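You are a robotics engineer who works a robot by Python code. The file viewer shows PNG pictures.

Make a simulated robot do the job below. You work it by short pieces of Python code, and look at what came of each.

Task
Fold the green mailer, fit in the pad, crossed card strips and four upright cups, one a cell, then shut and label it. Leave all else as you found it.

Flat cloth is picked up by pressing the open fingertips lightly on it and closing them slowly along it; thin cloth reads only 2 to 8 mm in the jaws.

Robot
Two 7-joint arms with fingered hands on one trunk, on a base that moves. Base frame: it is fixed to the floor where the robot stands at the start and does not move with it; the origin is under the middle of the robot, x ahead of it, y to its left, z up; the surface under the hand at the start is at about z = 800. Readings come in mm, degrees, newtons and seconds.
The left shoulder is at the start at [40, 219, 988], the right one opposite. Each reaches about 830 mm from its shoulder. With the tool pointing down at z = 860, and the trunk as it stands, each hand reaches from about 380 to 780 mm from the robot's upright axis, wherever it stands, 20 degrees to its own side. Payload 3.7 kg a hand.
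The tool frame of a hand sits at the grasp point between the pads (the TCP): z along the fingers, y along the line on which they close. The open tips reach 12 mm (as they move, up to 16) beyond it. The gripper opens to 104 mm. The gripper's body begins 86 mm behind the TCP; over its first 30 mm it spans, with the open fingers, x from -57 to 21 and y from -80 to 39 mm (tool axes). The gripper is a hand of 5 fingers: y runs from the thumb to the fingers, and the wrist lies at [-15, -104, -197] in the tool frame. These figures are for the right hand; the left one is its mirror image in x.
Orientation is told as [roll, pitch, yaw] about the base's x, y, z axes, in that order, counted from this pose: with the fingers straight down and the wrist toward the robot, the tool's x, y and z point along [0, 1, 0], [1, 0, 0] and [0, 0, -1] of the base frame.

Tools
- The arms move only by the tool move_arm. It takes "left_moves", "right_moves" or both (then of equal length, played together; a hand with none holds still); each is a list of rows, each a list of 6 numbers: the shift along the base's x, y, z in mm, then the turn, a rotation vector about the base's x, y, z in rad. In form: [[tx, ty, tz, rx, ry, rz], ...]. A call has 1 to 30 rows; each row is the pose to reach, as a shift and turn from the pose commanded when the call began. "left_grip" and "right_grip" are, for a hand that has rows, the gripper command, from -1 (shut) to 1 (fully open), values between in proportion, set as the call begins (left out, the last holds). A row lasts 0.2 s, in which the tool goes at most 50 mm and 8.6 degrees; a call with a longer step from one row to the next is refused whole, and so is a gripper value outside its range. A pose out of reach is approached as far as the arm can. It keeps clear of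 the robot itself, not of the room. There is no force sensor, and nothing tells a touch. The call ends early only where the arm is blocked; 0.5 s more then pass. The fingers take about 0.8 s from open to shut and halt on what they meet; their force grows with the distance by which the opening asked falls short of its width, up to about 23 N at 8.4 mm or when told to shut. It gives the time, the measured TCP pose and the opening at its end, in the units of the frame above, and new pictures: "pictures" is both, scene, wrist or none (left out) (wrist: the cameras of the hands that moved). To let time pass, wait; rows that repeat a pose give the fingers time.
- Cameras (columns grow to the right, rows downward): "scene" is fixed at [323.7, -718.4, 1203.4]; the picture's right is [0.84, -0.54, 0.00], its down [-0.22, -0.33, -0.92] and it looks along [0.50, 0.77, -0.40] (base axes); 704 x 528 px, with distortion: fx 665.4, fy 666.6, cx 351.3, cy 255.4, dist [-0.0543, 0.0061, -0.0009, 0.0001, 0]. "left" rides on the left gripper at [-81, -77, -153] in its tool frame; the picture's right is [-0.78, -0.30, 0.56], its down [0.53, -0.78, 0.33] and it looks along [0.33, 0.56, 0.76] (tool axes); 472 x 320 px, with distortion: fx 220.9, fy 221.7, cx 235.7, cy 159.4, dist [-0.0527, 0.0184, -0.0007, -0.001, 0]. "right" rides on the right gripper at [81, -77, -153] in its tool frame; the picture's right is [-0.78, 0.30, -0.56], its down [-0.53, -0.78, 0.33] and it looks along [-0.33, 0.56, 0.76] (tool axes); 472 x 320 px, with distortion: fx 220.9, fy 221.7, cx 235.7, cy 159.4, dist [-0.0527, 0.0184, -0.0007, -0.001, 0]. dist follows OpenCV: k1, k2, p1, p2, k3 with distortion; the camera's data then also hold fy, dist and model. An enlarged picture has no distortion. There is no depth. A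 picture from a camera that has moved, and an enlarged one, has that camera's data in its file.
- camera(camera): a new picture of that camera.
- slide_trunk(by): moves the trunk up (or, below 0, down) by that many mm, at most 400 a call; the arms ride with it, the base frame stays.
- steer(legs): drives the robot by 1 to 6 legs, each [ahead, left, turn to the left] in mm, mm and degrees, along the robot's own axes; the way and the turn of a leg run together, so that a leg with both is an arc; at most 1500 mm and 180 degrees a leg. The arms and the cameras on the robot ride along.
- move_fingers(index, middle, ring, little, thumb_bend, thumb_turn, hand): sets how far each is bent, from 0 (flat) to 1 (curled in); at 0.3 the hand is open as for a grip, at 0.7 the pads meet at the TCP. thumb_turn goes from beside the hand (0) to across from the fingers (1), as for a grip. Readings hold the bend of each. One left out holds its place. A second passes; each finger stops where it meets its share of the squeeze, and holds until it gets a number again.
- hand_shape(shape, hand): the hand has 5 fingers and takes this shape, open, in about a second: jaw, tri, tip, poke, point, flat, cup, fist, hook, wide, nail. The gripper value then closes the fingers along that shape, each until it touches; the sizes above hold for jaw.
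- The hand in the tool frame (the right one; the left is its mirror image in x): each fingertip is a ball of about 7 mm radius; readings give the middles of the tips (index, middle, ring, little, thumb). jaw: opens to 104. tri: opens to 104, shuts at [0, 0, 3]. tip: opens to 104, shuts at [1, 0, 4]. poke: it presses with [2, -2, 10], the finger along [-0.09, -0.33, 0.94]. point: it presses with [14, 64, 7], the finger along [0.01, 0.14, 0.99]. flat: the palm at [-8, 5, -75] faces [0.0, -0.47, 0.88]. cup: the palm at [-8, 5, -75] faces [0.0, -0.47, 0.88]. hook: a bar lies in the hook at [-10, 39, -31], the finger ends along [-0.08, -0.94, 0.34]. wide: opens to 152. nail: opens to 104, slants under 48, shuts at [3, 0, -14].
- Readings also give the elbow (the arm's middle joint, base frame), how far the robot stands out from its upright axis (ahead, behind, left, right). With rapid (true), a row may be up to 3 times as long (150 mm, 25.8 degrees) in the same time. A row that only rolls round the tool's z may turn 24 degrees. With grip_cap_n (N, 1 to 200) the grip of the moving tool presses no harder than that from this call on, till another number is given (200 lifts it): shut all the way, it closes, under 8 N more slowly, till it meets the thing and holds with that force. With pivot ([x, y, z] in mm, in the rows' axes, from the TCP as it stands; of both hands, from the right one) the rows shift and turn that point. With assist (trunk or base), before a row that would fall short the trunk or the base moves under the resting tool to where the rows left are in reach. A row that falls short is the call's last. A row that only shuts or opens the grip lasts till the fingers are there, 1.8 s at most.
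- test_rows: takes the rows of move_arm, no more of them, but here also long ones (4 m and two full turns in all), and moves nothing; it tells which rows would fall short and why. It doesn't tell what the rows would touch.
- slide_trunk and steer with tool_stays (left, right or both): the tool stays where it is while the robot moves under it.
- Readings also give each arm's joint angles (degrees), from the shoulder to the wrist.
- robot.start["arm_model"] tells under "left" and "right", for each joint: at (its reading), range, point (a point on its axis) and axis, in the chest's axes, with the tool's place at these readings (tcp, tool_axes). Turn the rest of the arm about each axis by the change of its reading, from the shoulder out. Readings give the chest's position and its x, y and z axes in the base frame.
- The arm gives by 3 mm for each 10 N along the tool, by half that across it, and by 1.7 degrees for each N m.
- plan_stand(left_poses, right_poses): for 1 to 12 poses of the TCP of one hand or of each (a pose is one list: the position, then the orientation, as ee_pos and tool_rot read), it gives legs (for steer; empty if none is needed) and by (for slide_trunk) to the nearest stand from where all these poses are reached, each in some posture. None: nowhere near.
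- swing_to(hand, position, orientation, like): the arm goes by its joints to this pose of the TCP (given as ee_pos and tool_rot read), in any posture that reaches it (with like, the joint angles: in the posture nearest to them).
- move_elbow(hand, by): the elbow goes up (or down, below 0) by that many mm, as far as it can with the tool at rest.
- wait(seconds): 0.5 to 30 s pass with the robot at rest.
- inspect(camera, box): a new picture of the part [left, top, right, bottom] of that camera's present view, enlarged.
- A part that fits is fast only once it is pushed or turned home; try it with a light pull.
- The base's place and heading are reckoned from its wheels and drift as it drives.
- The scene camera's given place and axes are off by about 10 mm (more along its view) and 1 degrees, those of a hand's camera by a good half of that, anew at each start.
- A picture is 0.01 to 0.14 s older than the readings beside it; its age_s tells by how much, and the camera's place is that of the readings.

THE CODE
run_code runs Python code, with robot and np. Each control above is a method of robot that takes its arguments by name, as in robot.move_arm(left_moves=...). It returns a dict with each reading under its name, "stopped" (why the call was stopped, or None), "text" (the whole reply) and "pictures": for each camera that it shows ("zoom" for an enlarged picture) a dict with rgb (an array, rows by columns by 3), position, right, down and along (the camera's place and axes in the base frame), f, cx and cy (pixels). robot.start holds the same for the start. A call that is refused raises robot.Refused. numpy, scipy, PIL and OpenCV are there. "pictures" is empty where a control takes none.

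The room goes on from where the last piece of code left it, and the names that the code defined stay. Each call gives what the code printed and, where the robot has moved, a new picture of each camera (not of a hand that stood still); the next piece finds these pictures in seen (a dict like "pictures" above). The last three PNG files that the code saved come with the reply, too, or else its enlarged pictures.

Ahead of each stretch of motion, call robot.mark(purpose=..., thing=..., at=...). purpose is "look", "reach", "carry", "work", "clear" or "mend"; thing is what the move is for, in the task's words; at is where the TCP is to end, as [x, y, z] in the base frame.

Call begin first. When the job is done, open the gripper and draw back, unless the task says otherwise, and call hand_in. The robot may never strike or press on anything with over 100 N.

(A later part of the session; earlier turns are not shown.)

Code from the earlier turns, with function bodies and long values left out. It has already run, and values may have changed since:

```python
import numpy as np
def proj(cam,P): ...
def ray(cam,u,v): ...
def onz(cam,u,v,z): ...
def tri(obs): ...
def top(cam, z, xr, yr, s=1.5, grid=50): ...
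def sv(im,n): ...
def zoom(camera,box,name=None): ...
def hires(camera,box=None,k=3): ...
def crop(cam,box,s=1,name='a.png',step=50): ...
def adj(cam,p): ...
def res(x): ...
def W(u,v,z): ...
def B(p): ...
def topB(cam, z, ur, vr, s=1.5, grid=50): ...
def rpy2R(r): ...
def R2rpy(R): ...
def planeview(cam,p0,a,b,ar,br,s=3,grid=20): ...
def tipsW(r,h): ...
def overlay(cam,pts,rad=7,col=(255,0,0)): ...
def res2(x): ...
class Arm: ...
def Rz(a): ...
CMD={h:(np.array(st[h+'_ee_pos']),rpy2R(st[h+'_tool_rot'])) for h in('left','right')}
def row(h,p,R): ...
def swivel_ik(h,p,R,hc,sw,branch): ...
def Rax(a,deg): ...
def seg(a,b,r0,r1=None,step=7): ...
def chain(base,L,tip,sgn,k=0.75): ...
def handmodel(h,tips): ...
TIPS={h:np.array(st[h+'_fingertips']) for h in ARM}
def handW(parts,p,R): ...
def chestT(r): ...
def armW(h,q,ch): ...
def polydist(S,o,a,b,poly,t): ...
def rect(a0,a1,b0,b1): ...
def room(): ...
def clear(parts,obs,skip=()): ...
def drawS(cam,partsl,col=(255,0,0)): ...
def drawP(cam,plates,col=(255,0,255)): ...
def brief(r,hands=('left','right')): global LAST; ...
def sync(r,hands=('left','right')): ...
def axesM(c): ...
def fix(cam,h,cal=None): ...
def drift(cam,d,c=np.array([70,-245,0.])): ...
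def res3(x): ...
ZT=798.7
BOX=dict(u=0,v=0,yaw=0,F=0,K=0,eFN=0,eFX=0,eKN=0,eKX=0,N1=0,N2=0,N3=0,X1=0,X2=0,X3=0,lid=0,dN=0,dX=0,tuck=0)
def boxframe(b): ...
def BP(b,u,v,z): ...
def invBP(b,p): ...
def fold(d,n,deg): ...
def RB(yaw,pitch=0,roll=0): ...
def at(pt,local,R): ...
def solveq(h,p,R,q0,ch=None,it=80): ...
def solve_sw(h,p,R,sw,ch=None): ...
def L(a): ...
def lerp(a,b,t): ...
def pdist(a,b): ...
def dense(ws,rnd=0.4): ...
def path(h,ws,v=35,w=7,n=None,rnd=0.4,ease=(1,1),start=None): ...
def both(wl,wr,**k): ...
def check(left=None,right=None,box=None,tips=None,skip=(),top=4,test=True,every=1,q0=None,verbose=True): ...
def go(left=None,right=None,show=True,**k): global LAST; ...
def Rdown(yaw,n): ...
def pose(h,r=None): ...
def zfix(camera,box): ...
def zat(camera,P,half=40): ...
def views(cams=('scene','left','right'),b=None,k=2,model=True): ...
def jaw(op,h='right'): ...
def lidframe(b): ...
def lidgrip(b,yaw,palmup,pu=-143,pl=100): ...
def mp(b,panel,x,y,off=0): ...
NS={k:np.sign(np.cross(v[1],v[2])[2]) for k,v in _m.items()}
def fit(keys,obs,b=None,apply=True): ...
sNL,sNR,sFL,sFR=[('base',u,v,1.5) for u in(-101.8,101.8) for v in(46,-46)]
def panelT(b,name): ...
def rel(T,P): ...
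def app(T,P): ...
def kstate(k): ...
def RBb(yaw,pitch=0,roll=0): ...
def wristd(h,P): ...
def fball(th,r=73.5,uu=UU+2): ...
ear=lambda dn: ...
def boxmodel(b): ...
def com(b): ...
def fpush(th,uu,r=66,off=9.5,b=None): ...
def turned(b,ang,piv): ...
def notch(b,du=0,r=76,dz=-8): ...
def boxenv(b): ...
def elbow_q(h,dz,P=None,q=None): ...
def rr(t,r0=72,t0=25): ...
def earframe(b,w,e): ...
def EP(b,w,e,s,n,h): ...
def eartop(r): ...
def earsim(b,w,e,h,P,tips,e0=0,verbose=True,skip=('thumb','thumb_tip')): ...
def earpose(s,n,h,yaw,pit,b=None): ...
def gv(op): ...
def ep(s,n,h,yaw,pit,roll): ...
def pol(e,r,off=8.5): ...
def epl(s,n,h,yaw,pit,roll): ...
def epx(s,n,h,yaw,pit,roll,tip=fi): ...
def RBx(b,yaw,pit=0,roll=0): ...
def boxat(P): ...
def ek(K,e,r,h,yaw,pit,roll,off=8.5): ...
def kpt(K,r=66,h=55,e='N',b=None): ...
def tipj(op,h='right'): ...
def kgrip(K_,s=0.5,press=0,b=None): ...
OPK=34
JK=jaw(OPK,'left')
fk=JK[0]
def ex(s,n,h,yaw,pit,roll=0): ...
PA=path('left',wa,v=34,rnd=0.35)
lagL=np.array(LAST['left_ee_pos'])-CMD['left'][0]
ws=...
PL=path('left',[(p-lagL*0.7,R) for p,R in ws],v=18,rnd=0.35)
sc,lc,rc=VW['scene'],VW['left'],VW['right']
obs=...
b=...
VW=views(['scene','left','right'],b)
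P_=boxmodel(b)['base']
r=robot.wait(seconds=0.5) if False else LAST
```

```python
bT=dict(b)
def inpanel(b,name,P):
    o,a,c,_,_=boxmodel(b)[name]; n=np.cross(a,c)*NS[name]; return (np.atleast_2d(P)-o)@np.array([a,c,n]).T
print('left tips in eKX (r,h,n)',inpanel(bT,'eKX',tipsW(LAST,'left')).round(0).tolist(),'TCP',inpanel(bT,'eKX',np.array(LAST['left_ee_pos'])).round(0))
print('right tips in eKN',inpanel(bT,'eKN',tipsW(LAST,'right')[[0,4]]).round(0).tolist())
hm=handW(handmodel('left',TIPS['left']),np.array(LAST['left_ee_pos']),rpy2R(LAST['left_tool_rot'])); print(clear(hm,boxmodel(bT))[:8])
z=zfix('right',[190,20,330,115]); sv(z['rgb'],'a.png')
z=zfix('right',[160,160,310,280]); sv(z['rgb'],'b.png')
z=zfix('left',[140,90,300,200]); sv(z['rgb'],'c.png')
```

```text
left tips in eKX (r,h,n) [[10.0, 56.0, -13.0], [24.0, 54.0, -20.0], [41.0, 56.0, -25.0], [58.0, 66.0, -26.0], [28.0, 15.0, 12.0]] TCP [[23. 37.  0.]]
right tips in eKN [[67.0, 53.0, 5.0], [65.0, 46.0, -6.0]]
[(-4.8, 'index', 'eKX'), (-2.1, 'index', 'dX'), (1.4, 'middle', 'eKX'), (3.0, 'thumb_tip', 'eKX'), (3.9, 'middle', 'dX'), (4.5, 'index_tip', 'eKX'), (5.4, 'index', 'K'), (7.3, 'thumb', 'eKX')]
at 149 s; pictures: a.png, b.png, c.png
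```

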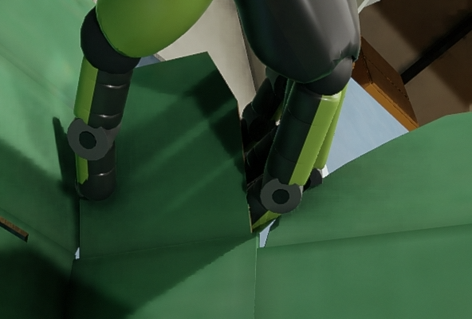

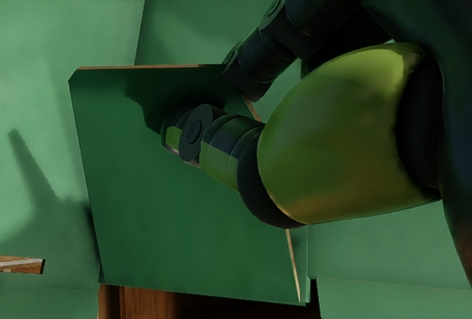

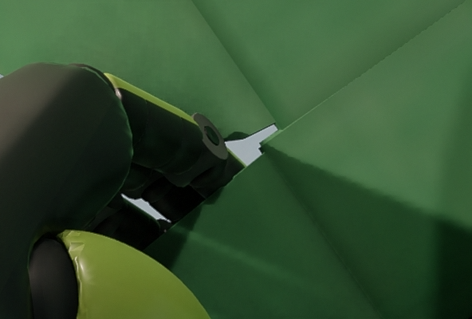

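```python
b2=dict(bT,u=-195,v=-61,yaw=72,tilt=0,tilt2=0,z=ZT+1.5,K=58,eKN=92)
gl=rel(panelT(bT,'K'),CMD['left']); L2=app(panelT(b2,'K'),gl)
BOX.update(b2); BOX.pop('z')
R2=kgrip(58,s=1)
print(B(L2[0]).round(0),B(R2[0]).round(0),B(CMD['right'][0]).round(0),boxenv(b2))
PL,PR=both([L2],[R2],v=14)
wl,q=check(left=PL,right=PR,top=3)
robot.mark(purpose='mend',thing='green mailer',at=L2[0].tolist())
r=go(left=PL,right=PR,left_grip=gv(27)); print(r['left_fingertips'],r['right_fingertips'])
VW=views(['scene','left','right'],BOX)
```

```text
[-63.  28. 833.] [-171. -176.  881.] [-145. -162.  877.] [(5.4, 'X3', 'standfoot'), (28.9, 'X3', 'gusN'), (76.2, 'X2', 'standfoot')]
6 rows; closest: [(14.7, 'l:thumb_tip', 'table', 5), (17.4, 'l:thumb', 'table', 5), (30.2, 'l:middle_tip', 'table', 5)]
  arm: [(38.1, 'l:upper', 'table', 0), (41.1, 'l:fore', 'table', 0), (108.1, 'l:cam', 'r:palm', 0)]
   left q [45, 23, -43, 91, 35, -52, 20] elbow [-415.  311.  891.]
   right q [52, 47, -42, 104, 79, -68, -22] elbow [-451. -460.  960.]
   ['every row is in reach']
t 150.5 stopped: None robot [67.7, -245.5, 19.3] chest [71.3, -245.7, 1090.4]
  left B [-62.7  26.4 835.4] rpyB [ -6.2 -20.6 -25. ] open 29.4 q [45, 23, -42, 91, 34, -54, 21] elbowB [-415.  308.  892.]
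  right B [-171.2 -179.   881. ] rpyB [-5.3 -7.9 62.7] open 0.2 q [52, 47, -42, 104, 80, -68, -22] elbowB [-455. -463.  961.]
   left lag [ 0.3 -1.6  2.9] deg 0.6 tipsB [[-45.1, 10.7, 840.4], [-39.7, 27.1, 838.4], [-33.9, 43.9, 838.5], [-28.3, 59.0, 848.9], [-78.4, 33.1, 826.7]]
   right lag [-0.1 -2.9  0.3] deg 0.2 tipsB [[-171.0, -176.5, 876.8], [-173.2, -190.9, 939.0], [-160.6, -200.0, 947.7], [-151.6, -207.1, 952.2], [-176.7, -186.1, 876.3]]
[[-6.4, 23.0, 4.0], [10.8, 20.3, 3.3], [28.3, 18.6, 0.6], [43.1, 21.1, -11.2], [-0.4, -19.0, 2.2]] [[1.4, 1.7, 4.4], [-9.1, -3.4, -58.4], [-25.3, -4.5, -65.9], [-36.9, -6.1, -69.6], [1.9, -9.4, 3.3]]
at 151 s; pictures: scene, right, left, a.png, b.png, c.png
```

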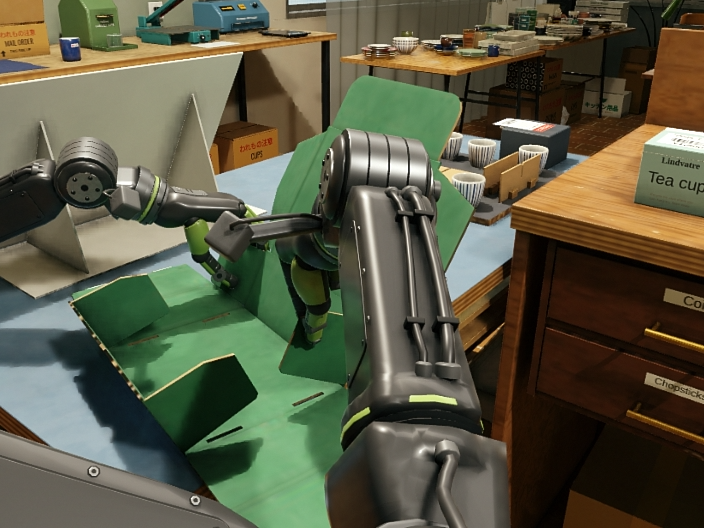

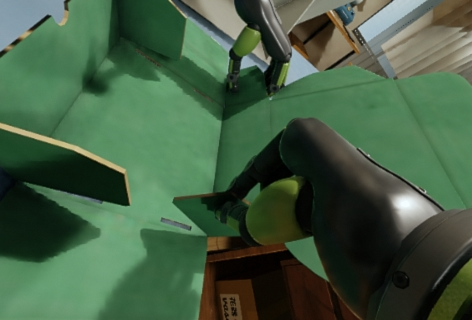

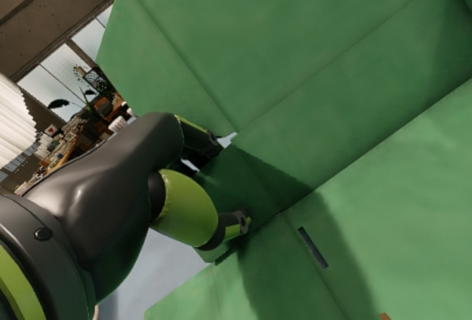

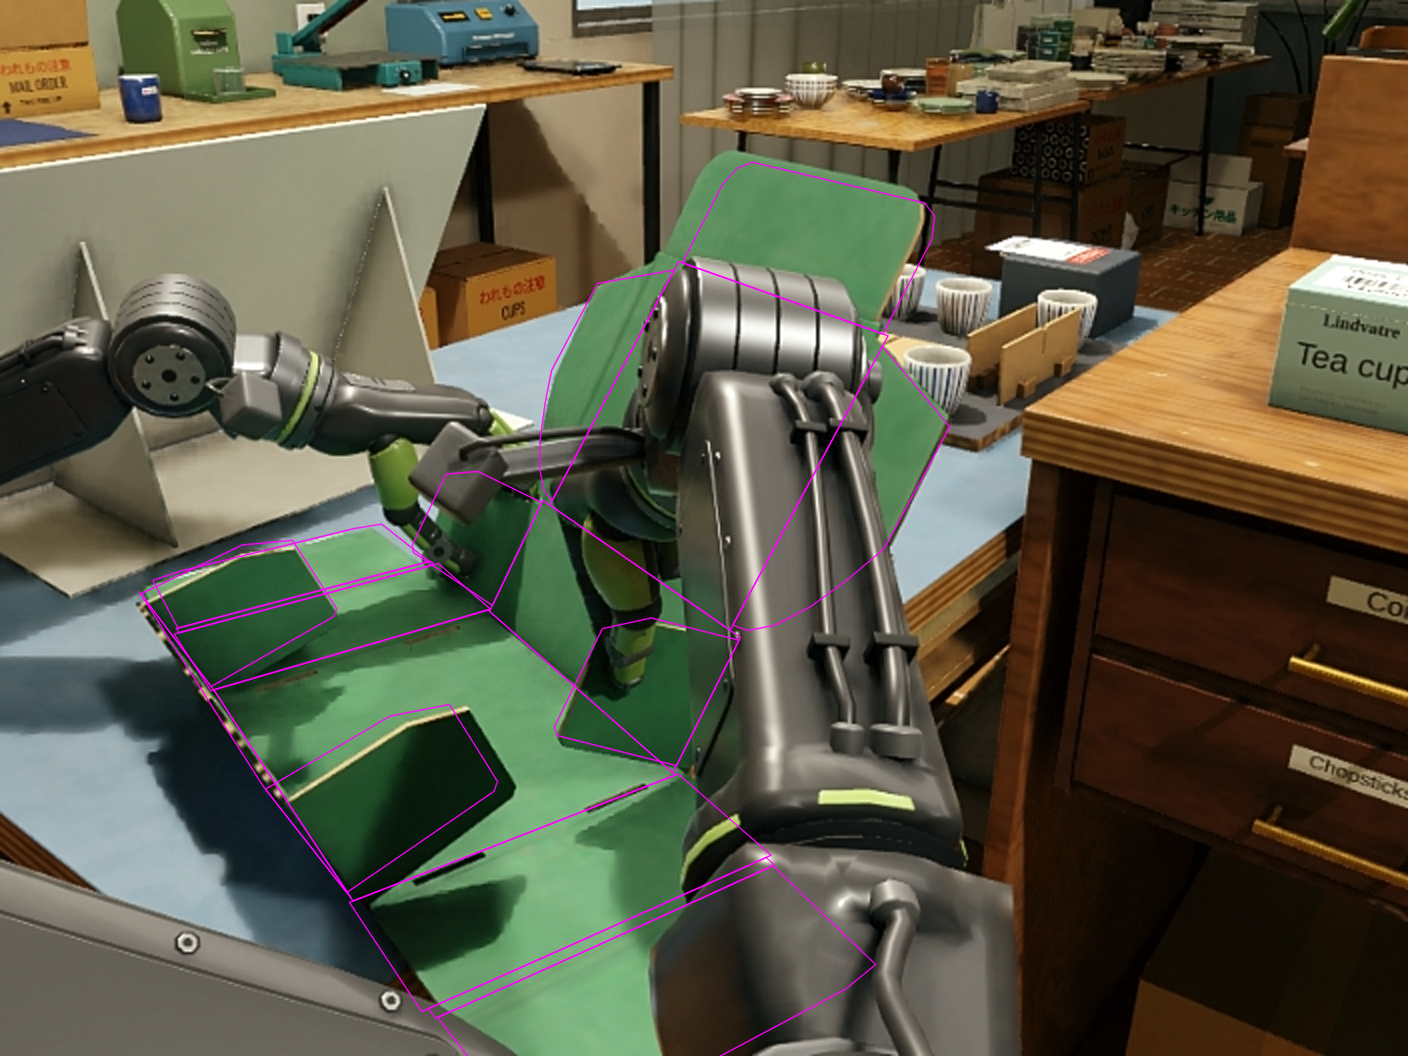

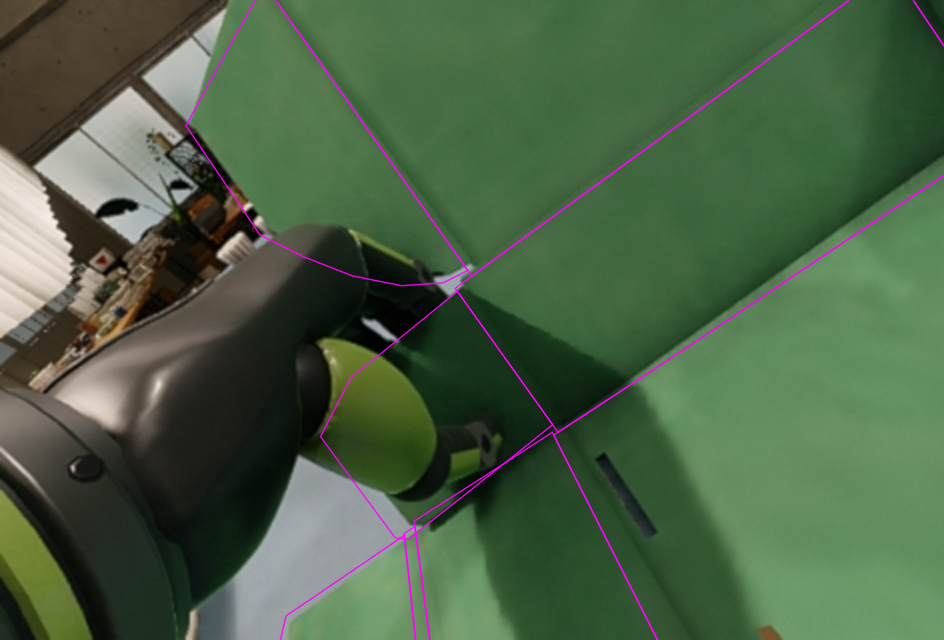

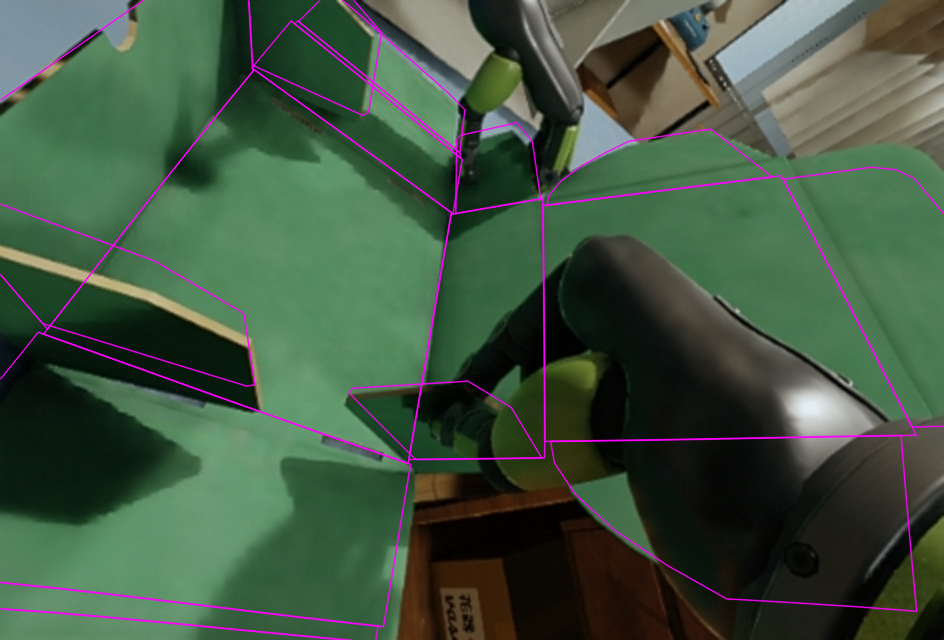

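```python
sc,lc,rc=VW['scene'],VW['left'],VW['right']
obs=[(sc,2,(449,869),sNL),(sc,2,(616,798),sNR),(sc,2,(287,680),sFL),(sc,2,(435,634),sFR),(rc,2,(352,448),sNR),(lc,2,(627,495),sFR),
(sc,2,(949,424),('dN',69.5,138.5,0)),(sc,2,(596,284),('dX',69.5,138.5,0)),(rc,2,(711,129),('dX',69.5,138.5,0)),(sc,2,(285,801),('F',-105,78,0)),(sc,2,(139,605),('F',105,78,0)),(sc,2,(468,709),('eFN',81.7,60.3,0)),(sc,2,(296,548),('eFX',81.7,60.3,0)),(rc,2,(250,344),('eFN',81.7,60.3,0)),
(sc,2,(558,738),('eKN',81.7,6,0)),(rc,2,(348,400),('eKN',81.7,6,0)),(lc,2,(414,524),('eKX',81.7,6,0)),(rc,2,(517,132),('eKX',81.7,60.3,0)),(sc,2,(374,529),('X3',75.8,-80.6,0)),(sc,2,(664,252),('lid',96,170,0)),(rc,2,(790,157),('lid',96,170,0)),(lc,2,(470,268),('lid',96,0,0))]
b=fit(['u','v','yaw','K','F','eKN','eKX','eFN','eFX','lid','dX','dN'],obs)
print('right tips in eKN',inpanel(BOX,'eKN',tipsW(LAST,'right')[[0,4]]).round(1).tolist())
print('left tips in eKX (r,h,n)',inpanel(BOX,'eKX',tipsW(LAST,'left')).round(0).tolist(), boxenv(BOX))
```

```text
{'u': -196.2, 'v': -70.1, 'yaw': 73.7, 'K': 61.2, 'F': 67.0, 'eKN': 95.9, 'eKX': 6.6, 'eFN': 86.2, 'eFX': 101.0, 'lid': -2.1, 'dX': -11.0, 'dN': 1.3} res mm [0.7 0.7 1.1 0.1 0.9 1.2 2.7 0.5 1.  1.1 1.8 0.5 0.3 1.  0.9 0.9 1.2 1.8
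 1.5 1.7 2.3 4.7]
right tips in eKN [[65.9, 51.5, 3.2], [67.0, 49.7, -7.8]]
left tips in eKX (r,h,n) [[13.0, 53.0, -14.0], [30.0, 51.0, -17.0], [48.0, 52.0, -20.0], [64.0, 61.0, -18.0], [28.0, 22.0, 11.0]] [(14.5, 'X3', 'standfoot'), (41.2, 'X3', 'gusN'), (86.0, 'X2', 'standfoot')]
at 151 s; pictures: none, as the robot has not moved
```

```python
PRr,PRh=66.4,50.6
PC=np.array([1.65,-3.85,3.85])
def ex(s,n,h,yaw,pit,roll=0,K_=None): return at(EP(dict(BOX,K=K_ or BOX['K']),'K','X',s,n,h),fk,RBb(yaw,pit,roll))
wl_=[ex(-48,-17,50,-92,-14,-3),ex(-70,-21,45,-84,-8,0,K_=66),ex(-71,-21,42,-81,-5,0,K_=80),ex(-71,-20,40,-80,-5,0,K_=92)]
PL=path('left',wl_,n=11)
Ks=[61.2]*3+[62.5,65,69,75,81,87,90.5,92]
PR=[CMD['right']]*3+[kgrip(k,s=2+1.5*(k-61)/31) for k in Ks[3:]]
end=(PR[-1][0]-[0,0,4.0],PR[-1][1]); PR+=[end]; PL+=[PL[-1]]; Ks+=[92]
print((PR[3][0]-PR[2][0]).round(1))
wl,q=check(left=PL,right=PR,box=[dict(BOX,K=k,dX=0,eKX=4) for k in Ks],tips=dict(left=JK),top=14,skip=('eKN',))
print([inpanel(dict(BOX,K=k,eKX=4),'eKX',p+JK[[0,4]]@R.T)[:,2].round(0).tolist() for k,(p,R) in zip(Ks,PL)])
```

```text
[-0.9 -5.3 -0.5]
12 rows; closest: [(-4.4, 'l:index', 'eKX', 0), (-2.9, 'l:index', 'dX', 0), (-0.0, 'l:palm', 'dX', 10), (1.5, 'l:middle', 'eKX', 0), (2.9, 'l:thumb_tip', 'eKX', 7), (5.7, 'l:little', 'eKX', 0), (6.4, 'l:ring', 'eKX', 0), (6.8, 'l:index_tip', 'eKX', 0), (6.9, 'l:middle', 'dX', 0), (7.7, 'l:thumb', 'eKX', 7), (7.8, 'l:little_tip', 'eKX', 1), (11.7, 'l:middle_tip', 'eKX', 0), (12.1, 'l:index', 'K', 0), (13.3, 'l:thumb_tip', 'X1', 1)]
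  arm: [(128.9, 'l:cam', 'r:palm', 7), (129.5, 'l:cam', 'r:index', 7)]
   left q [52, 19, -44, 90, 24, -82, 36] elbow [-387.  290.  916.]
   right q [44, 50, -43, 112, 75, -62, -23] elbow [-480. -475.  949.]
   ['every row is in reach']
[[-15.0, 15.0], [-17.0, 15.0], [-18.0, 15.0], [-21.0, 15.0], [-24.0, 15.0], [-28.0, 14.0], [-32.0, 13.0], [-35.0, 12.0], [-34.0, 15.0], [-29.0, 21.0], [-25.0, 24.0], [-25.0, 24.0]]
at 151 s; pictures: scene
```

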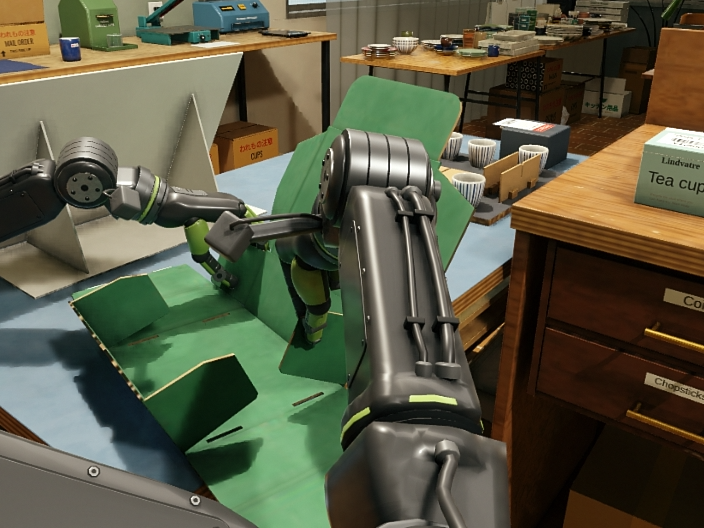

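```python
wl_=[ex(-48,-17,50,-92,-14,-6),ex(-70,-20,45,-84,-8,-8,K_=67),ex(-71,-19,42,-81,-6,-11,K_=82),ex(-71,-20,40,-80,-6,-12,K_=92)]
PL=path('left',wl_,n=11); PL+=[PL[-1]]
wl,q=check(left=PL,right=PR,box=[dict(BOX,K=k,dX=0,eKX=4) for k in Ks],tips=dict(left=JK),top=8,skip=('eKN',))
robot.mark(purpose='work',thing='back wall of the green mailer',at=PR[-1][0].tolist())
r=go(left=PL,right=PR,left_grip=gv(36)); print(r['left_fingertips'],r['right_fingertips'])
BOX.update(K=92,dX=0,eKN=90,eKX=6)
VW=views(['scene','left','right'],BOX)
```

```text
12 rows; closest: [(-4.4, 'l:index', 'eKX', 0), (-2.8, 'l:index', 'dX', 0), (1.6, 'l:middle', 'eKX', 0), (4.6, 'l:thumb_tip', 'eKX', 6), (6.0, 'l:little', 'eKX', 0), (6.5, 'l:ring', 'eKX', 0), (6.8, 'l:index_tip', 'eKX', 0), (7.2, 'l:middle', 'dX', 0)]
  arm: [(143.8, 'l:cam', 'r:palm', 0), (144.7, 'l:cam', 'r:index', 0)]
   left q [48, 23, -38, 90, 33, -73, 36] elbow [-403.  310.  905.]
   right q [44, 50, -43, 112, 75, -62, -23] elbow [-480. -475.  949.]
   ['every row is in reach']
t 153.4 stopped: None robot [67.7, -245.5, 19.3] chest [69.4, -244.9, 1089.8]
  left B [-68.8  80.7 843.6] rpyB [-11.9  -6.   -6.2] open 33.8 q [48, 23, -38, 91, 33, -74, 36] elbowB [-405.  310.  904.]
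  right B [-206.8 -171.5  852. ] rpyB [-9.2 -7.9 66.5] open 0.2 q [44, 51, -42, 113, 75, -63, -23] elbowB [-482. -475.  949.]
   left lag [0.7 2.  2.9] deg 0.1 tipsB [[-43.7, 71.1, 843.2], [-42.4, 88.1, 839.9], [-39.5, 105.2, 841.2], [-37.2, 121.8, 849.9], [-94.0, 82.9, 837.7]]
   right lag [-1.9 -1.4  3. ] deg 0.1 tipsB [[-205.8, -167.2, 847.6], [-211.8, -181.9, 910.1], [-199.2, -190.0, 919.8], [-190.2, -196.5, 925.1], [-208.7, -179.9, 849.3]]
[[-6.1, 25.8, 4.5], [11.3, 24.9, 4.1], [28.0, 26.1, -0.6], [42.6, 27.5, -12.5], [0.1, -25.8, 3.3]] [[1.5, 3.7, 4.8], [-9.1, -3.4, -58.4], [-25.3, -4.5, -65.9], [-36.9, -6.1, -69.6], [-1.4, -8.7, 1.8]]
at 153 s; pictures: scene, right, left, a.png, b.png, c.png
```

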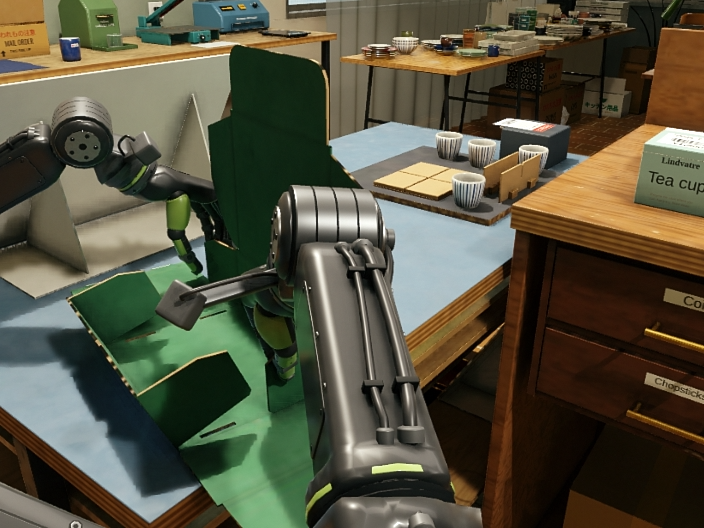

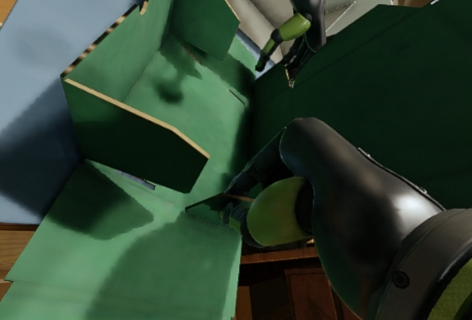

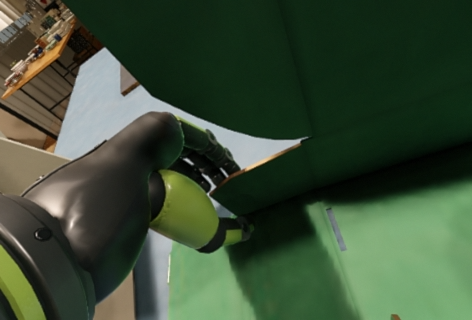

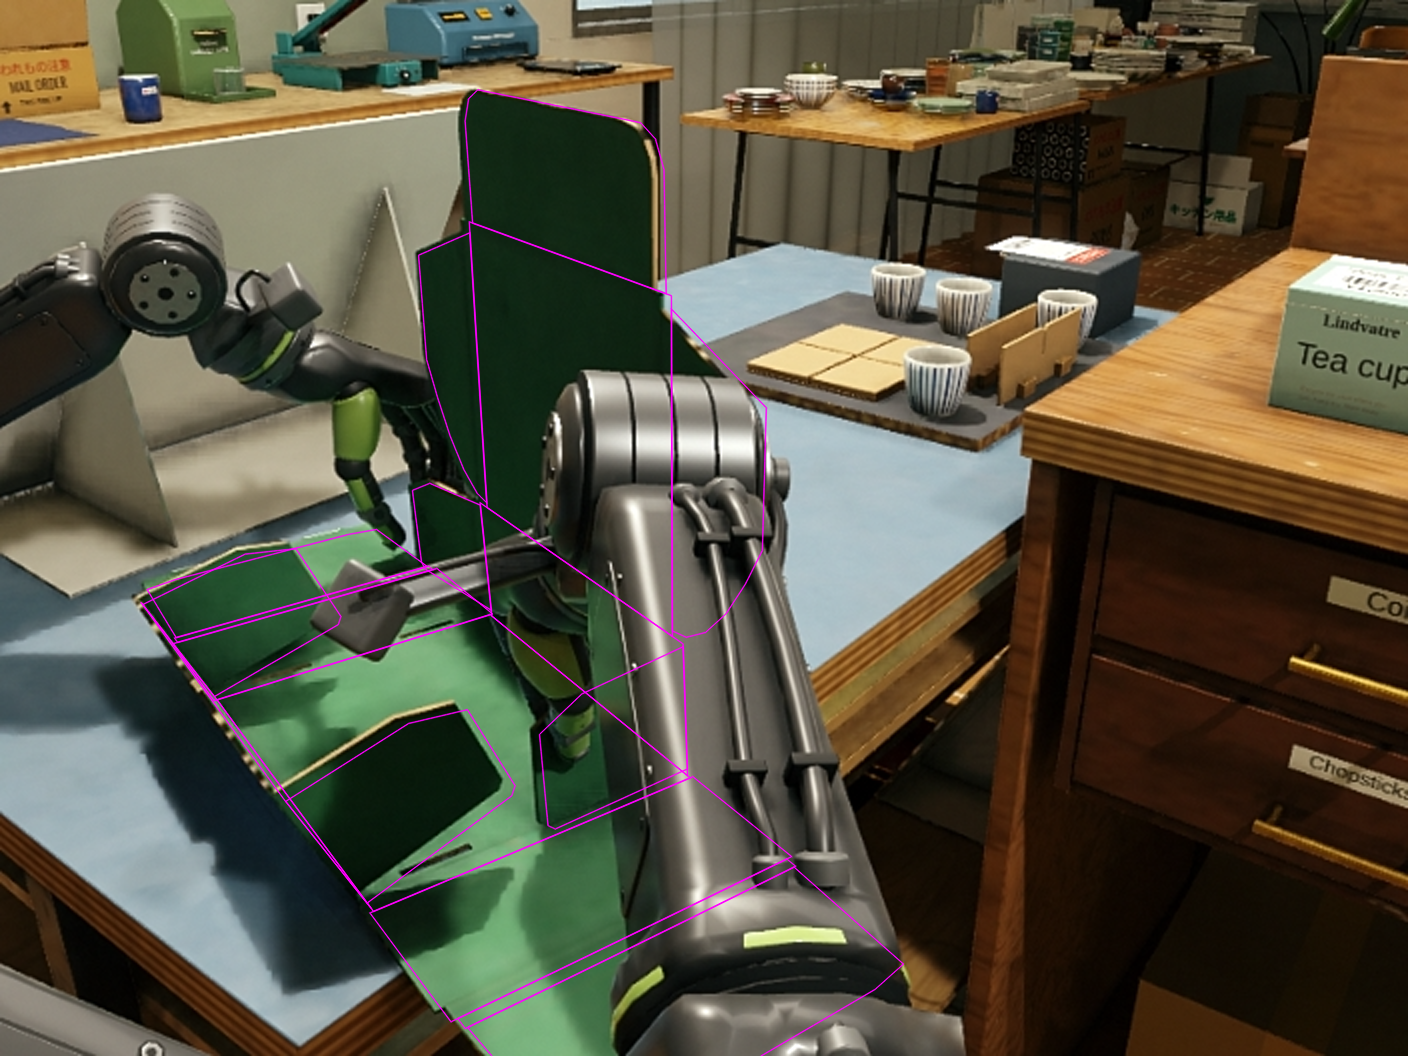

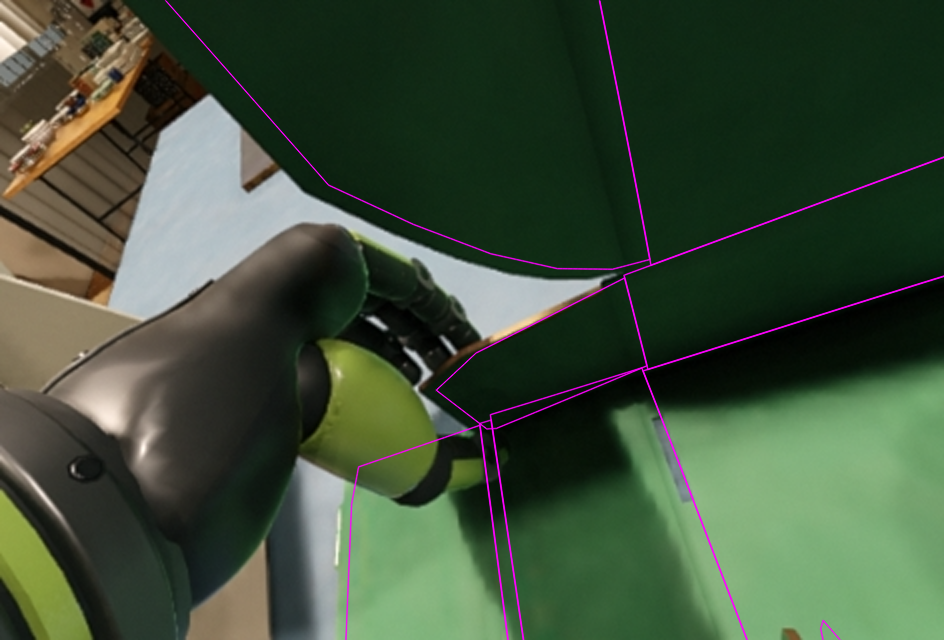

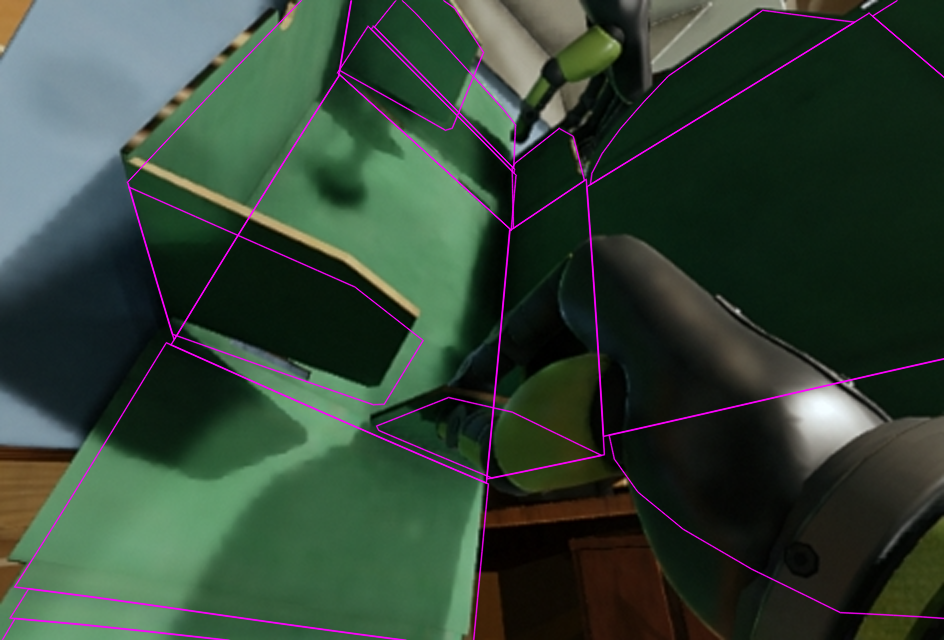

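```python
sc,lc,rc=VW['scene'],VW['left'],VW['right']
obs=[(sc,2,(436,859),sNL),(sc,2,(284,673),sFL),(sc,2,(428,629),sFR),(lc,2,(672,459),sFR),
(sc,2,(417,251),('dX',69.5,138.5,0)),(rc,2,(763,7),('dX',69.5,138.5,0)),(sc,2,(275,789),('F',-105,78,0)),(sc,2,(135,599),('F',105,78,0)),(sc,2,(455,703),('eFN',81.7,60.3,0)),(sc,2,(290,545),('eFX',81.7,60.3,0)),(rc,2,(418,315),('eFN',81.7,60.3,0)),(rc,2,(124,153),('F',-105,78,0)),
(rc,2,(372,418),('eKN',81.7,6,0)),(sc,2,(532,730),('eKN',81.7,60.3,0)),(lc,2,(421,388),('eKX',81.7,60.3,0)),(sc,2,(412,488),('eKX',81.7,60.3,0)),(sc,2,(665,293),('lid',-96,170,0)),(lc,2,(614,273),('K',105,78,0)),(rc,2,(10,558),('N1',78.7,88,0))]
b=fit(['u','v','yaw','K','F','eKN','eKX','eFN','eFX','lid'],obs)
JK=TIPS['left'].copy(); fk=JK[0]
lagL=np.array(LAST['left_ee_pos'])-CMD['left'][0]
print('left tips in eKX (r,h,n)',inpanel(BOX,'eKX',tipsW(LAST,'left')).round(0).tolist(), boxenv(BOX))
ws=[ex(*pol(12,68),40,-80,-5,-12),ex(*pol(40,66),40,-82,-4,-10),ex(*pol(70,62),42,-85,-2,-6),ex(*pol(100,58),44,-88,-2,-2),ex(*pol(122,58),44,-90,-4,0),ex(*pol(138,58),43,-91,-8,0)]
PL=path('left',[(p-lagL*0.7,R) for p,R in ws],v=16,rnd=0.35)
PLa=[(p+lagL*0.7,R) for p,R in PL]
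es=earsim(BOX,'K','X','left',PLa,JK)
wl,q=check(left=PLa,box=[dict(BOX,eKX=min(e,175)) for e in es],top=8,skip=('eKN','eKX'))
```

```text
{'u': -196.9, 'v': -63.8, 'yaw': 73.2, 'K': 90.5, 'F': 67.4, 'eKN': 87.7, 'eKX': 5.0, 'eFN': 87.2, 'eFX': 100.8, 'lid': -0.9} res mm [1.9 1.8 1.3 2.2 1.  1.9 2.3 0.9 0.9 0.2 0.6 1.9 0.1 0.6 1.1 1.2 0.7 2.8
 1.1]
left tips in eKX (r,h,n) [[66.0, 43.0, -28.0], [83.0, 40.0, -25.0], [101.0, 41.0, -25.0], [117.0, 50.0, -24.0], [68.0, 38.0, 24.0]] [(8.2, 'X3', 'standfoot'), (35.2, 'X3', 'gusN'), (79.5, 'X2', 'standfoot')]
[(-2, 'middle_tip', 85, 38), (8, 'middle_tip', 85, 37), (21, 'index_tip', 66, 40), (34, 'index_tip', 65, 40), (47, 'index_tip', 64, 41), (62, 'index_tip', 62, 41), (76, 'index_tip', 60, 42), (93, 'index', 47, 70), (114, 'index', 46, 77), (132, 'index', 49, 77), (143, 'index', 52, 77), (148, 'index', 54, 77)]
12 rows; closest: [(-7.4, 'l:thumb', 'eFX', 9), (-7.1, 'l:thumb_tip', 'eFX', 9), (15.9, 'l:palm', 'dX', 0), (16.9, 'r:palm', 'lid', 0), (17.0, 'r:palm', 'dN', 0), (19.2, 'r:little', 'lid', 0), (19.5, 'r:little', 'dN', 0), (20.9, 'l:ring', 'dX', 11)]
  arm: [(95.6, 'l:cam', 'r:palm', 11), (97.0, 'l:cam', 'r:index', 11)]
   left q [47, 19, -50, 108, 22, -86, 40] elbow [-405.  288.  892.]
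   ['every row is in reach']
at 153 s; pictures: scene
```

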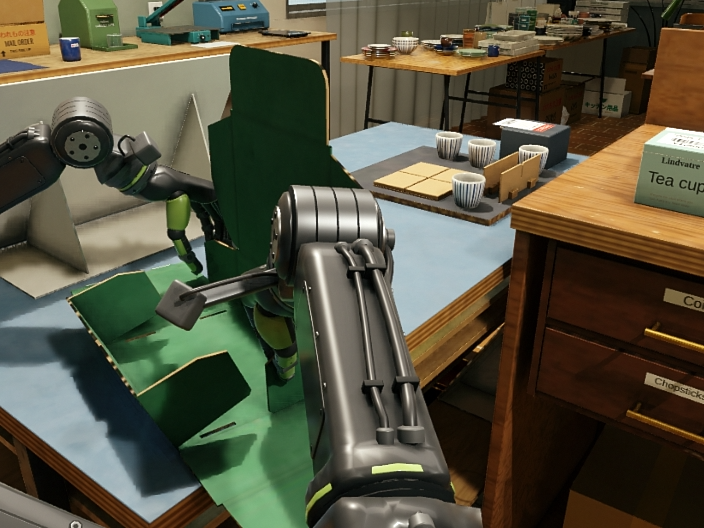

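```python
robot.mark(purpose='work',thing='far ear of the back wall',at=PL[-1][0].tolist())
r=go(left=PL[:5])
VW=views(['scene','left'],dict(BOX,eKX=47))
```

```text
t 154.8 stopped: None robot [67.8, -245.5, 19.3] chest [69.6, -244.7, 1089.8]
  left B [-133.5   80.1  842. ] rpyB [-8.8 -3.6 -9.3] open 33.9 q [44, 27, -39, 105, 34, -82, 39] elbowB [-422.  330.  895.]
   left lag [ 0.6 -0.1  1.8] deg 0.3 tipsB [[-108.8, 69.8, 840.6], [-106.9, 86.4, 837.8], [-103.1, 103.2, 840.0], [-99.7, 119.1, 849.6], [-158.8, 83.8, 837.1]]
at 155 s; pictures: scene, left, a.png, b.png
```

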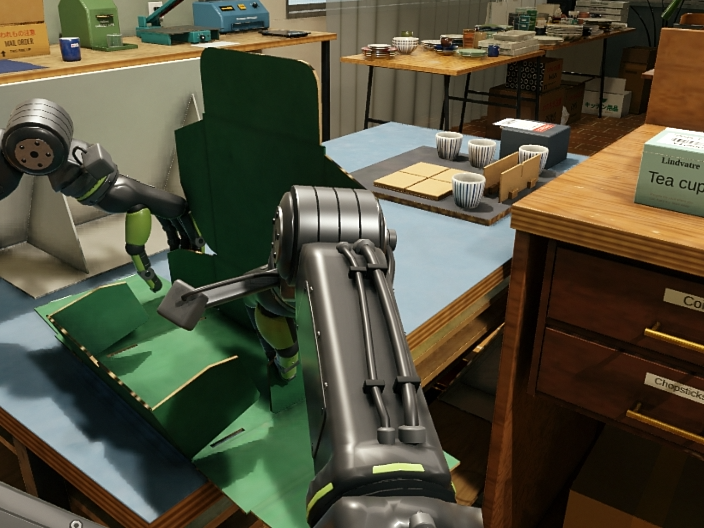

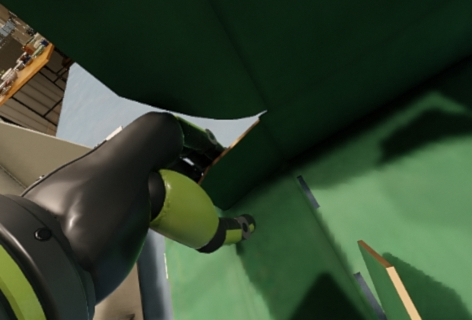

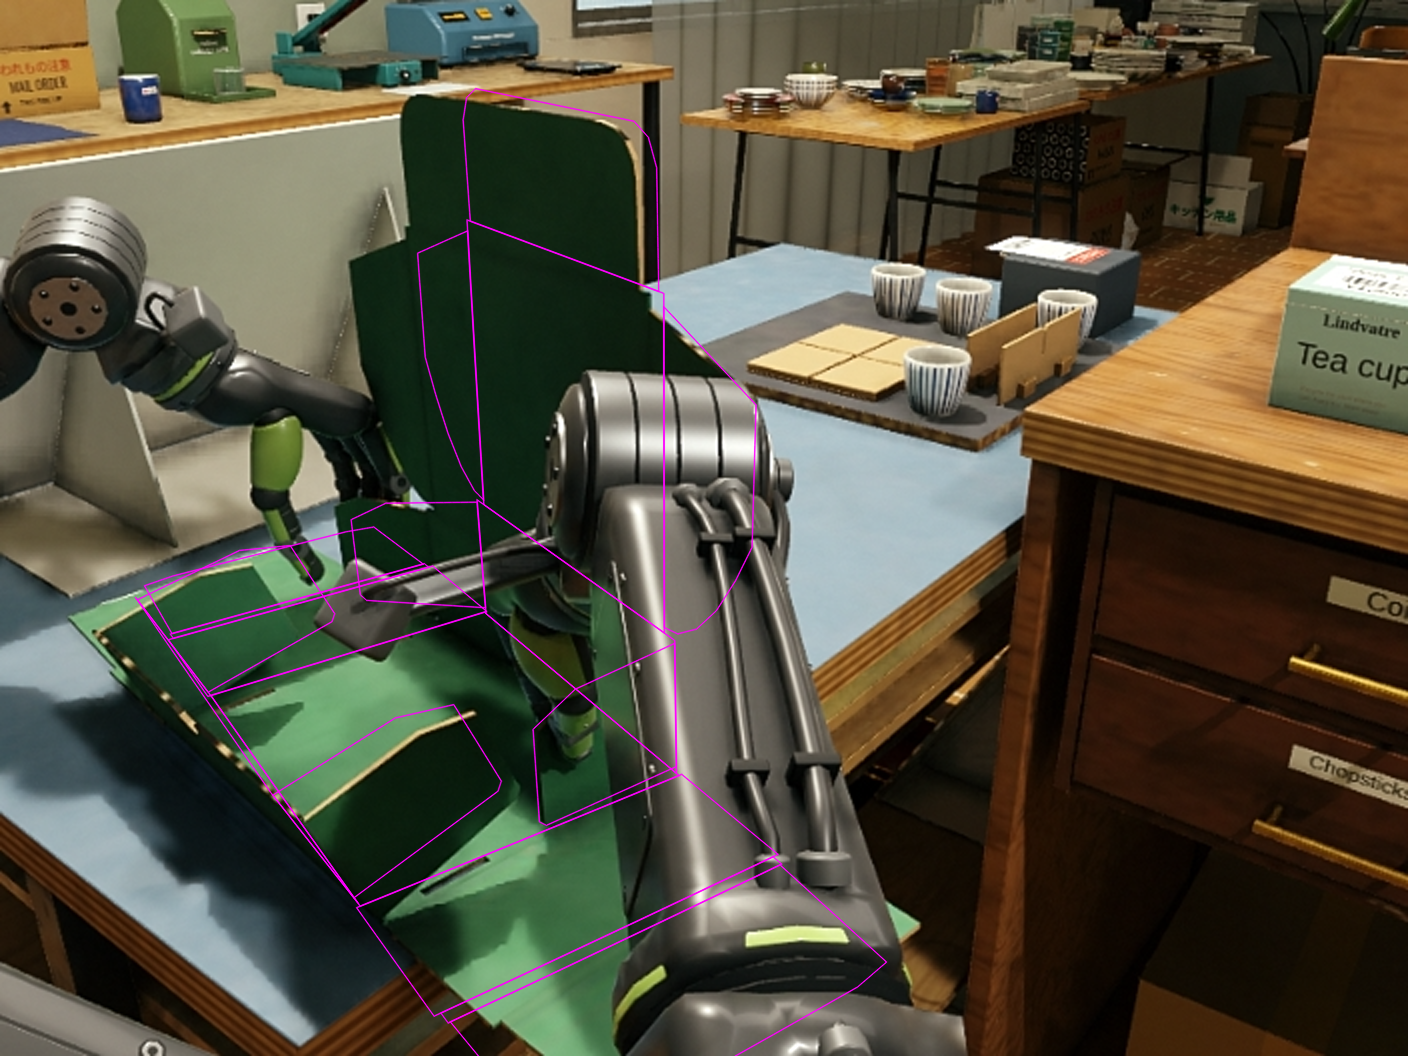

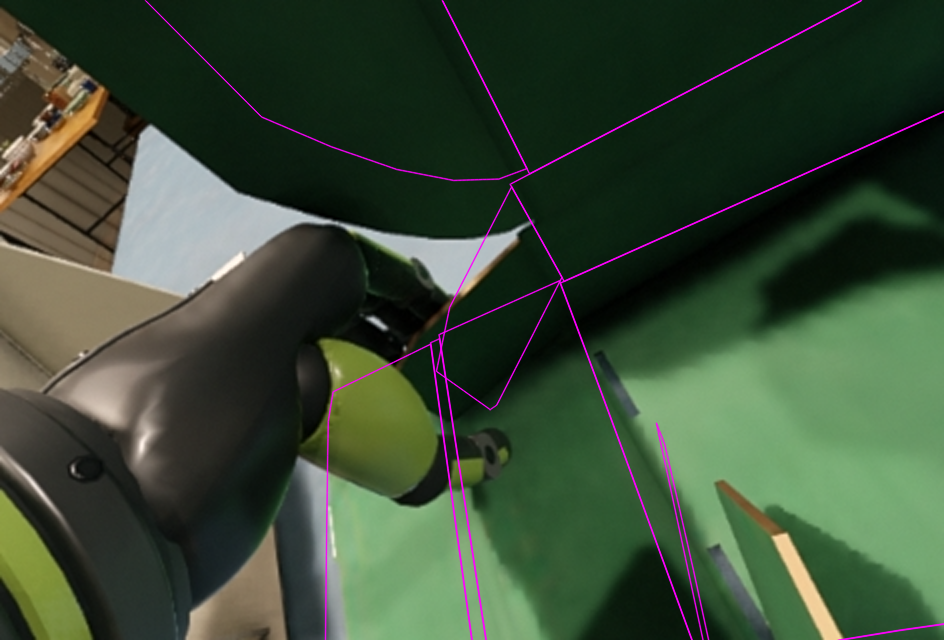

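```python
VW=views(['scene','left','right'],BOX,model=False)
z=zfix('right',[150,170,270,250]); sv(z['rgb'],'a.png')
z=zfix('scene',[235,350,325,430]); sv(z['rgb'],'b.png')
print(B(np.array(LAST['right_ee_pos'])).round(1),(np.array(LAST['right_ee_pos'])-CMD['right'][0]).round(1),LAST['right_fingertips'])
```

```text
[-206.3 -172.   851.9] [-0.6 -2.3  2.9] [[2.1, 2.8, 3.3], [-9.1, -3.4, -58.4], [-25.3, -4.5, -65.9], [-36.9, -6.1, -69.6], [-1.4, -8.7, 1.8]]
at 155 s; pictures: c.png, a.png, b.png
```

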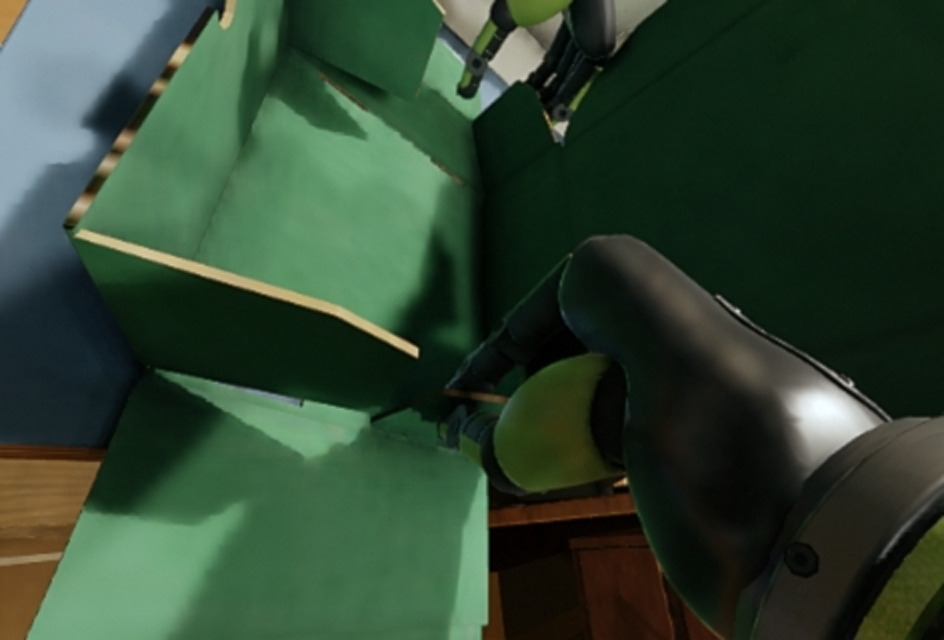

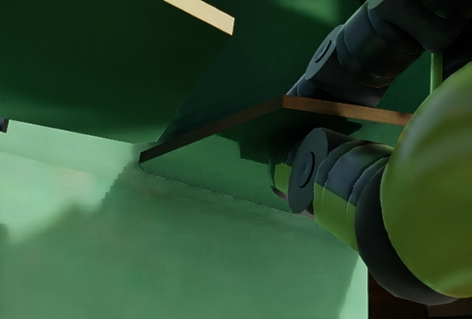

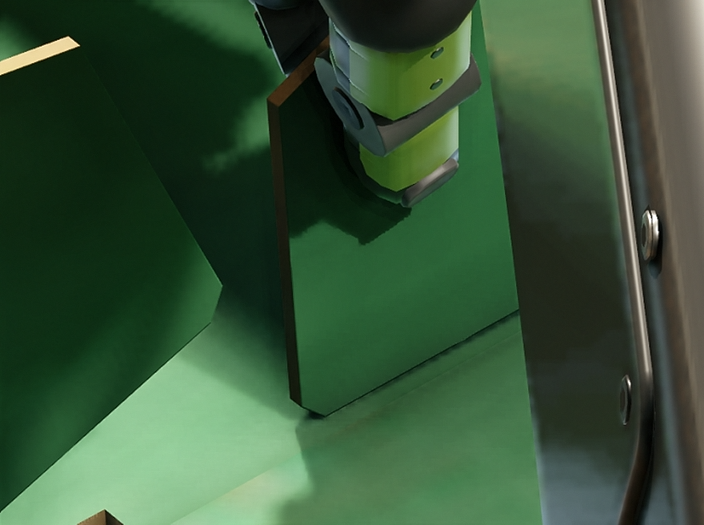

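```python
robot.mark(purpose='mend',thing='back wall of the green mailer',at=(CMD['right'][0]-[0,0,5]).tolist())
PR=[(CMD['right'][0]-[0,0,z_],CMD['right'][1]) for z_ in (2.5,5)]
r=go(right=PR); print(r['right_fingertips'])
VW=views(['scene','left','right'],dict(BOX,yaw=83,u=-214,v=-66,eKX=20))
```

```text
t 155.5 stopped: None robot [67.7, -245.5, 19.3] chest [68.9, -247.2, 1089.4]
  right B [-204.6 -171.2  851.2] rpyB [-9.4 -8.1 66.4] open 0.2 q [44, 51, -42, 113, 75, -62, -23] elbowB [-482. -475.  949.]
   right lag [ 0.3 -1.2  7.2] deg 0.2 tipsB [[-204.7, -167.6, 848.0], [-209.8, -181.7, 909.2], [-197.3, -189.9, 919.0], [-188.3, -196.4, 924.3], [-206.5, -179.6, 848.4]]
[[2.1, 2.8, 3.3], [-9.1, -3.4, -58.4], [-25.3, -4.5, -65.9], [-36.9, -6.1, -69.6], [-1.4, -8.7, 1.8]]
at 156 s; pictures: scene, a.png, b.png, c.png
```

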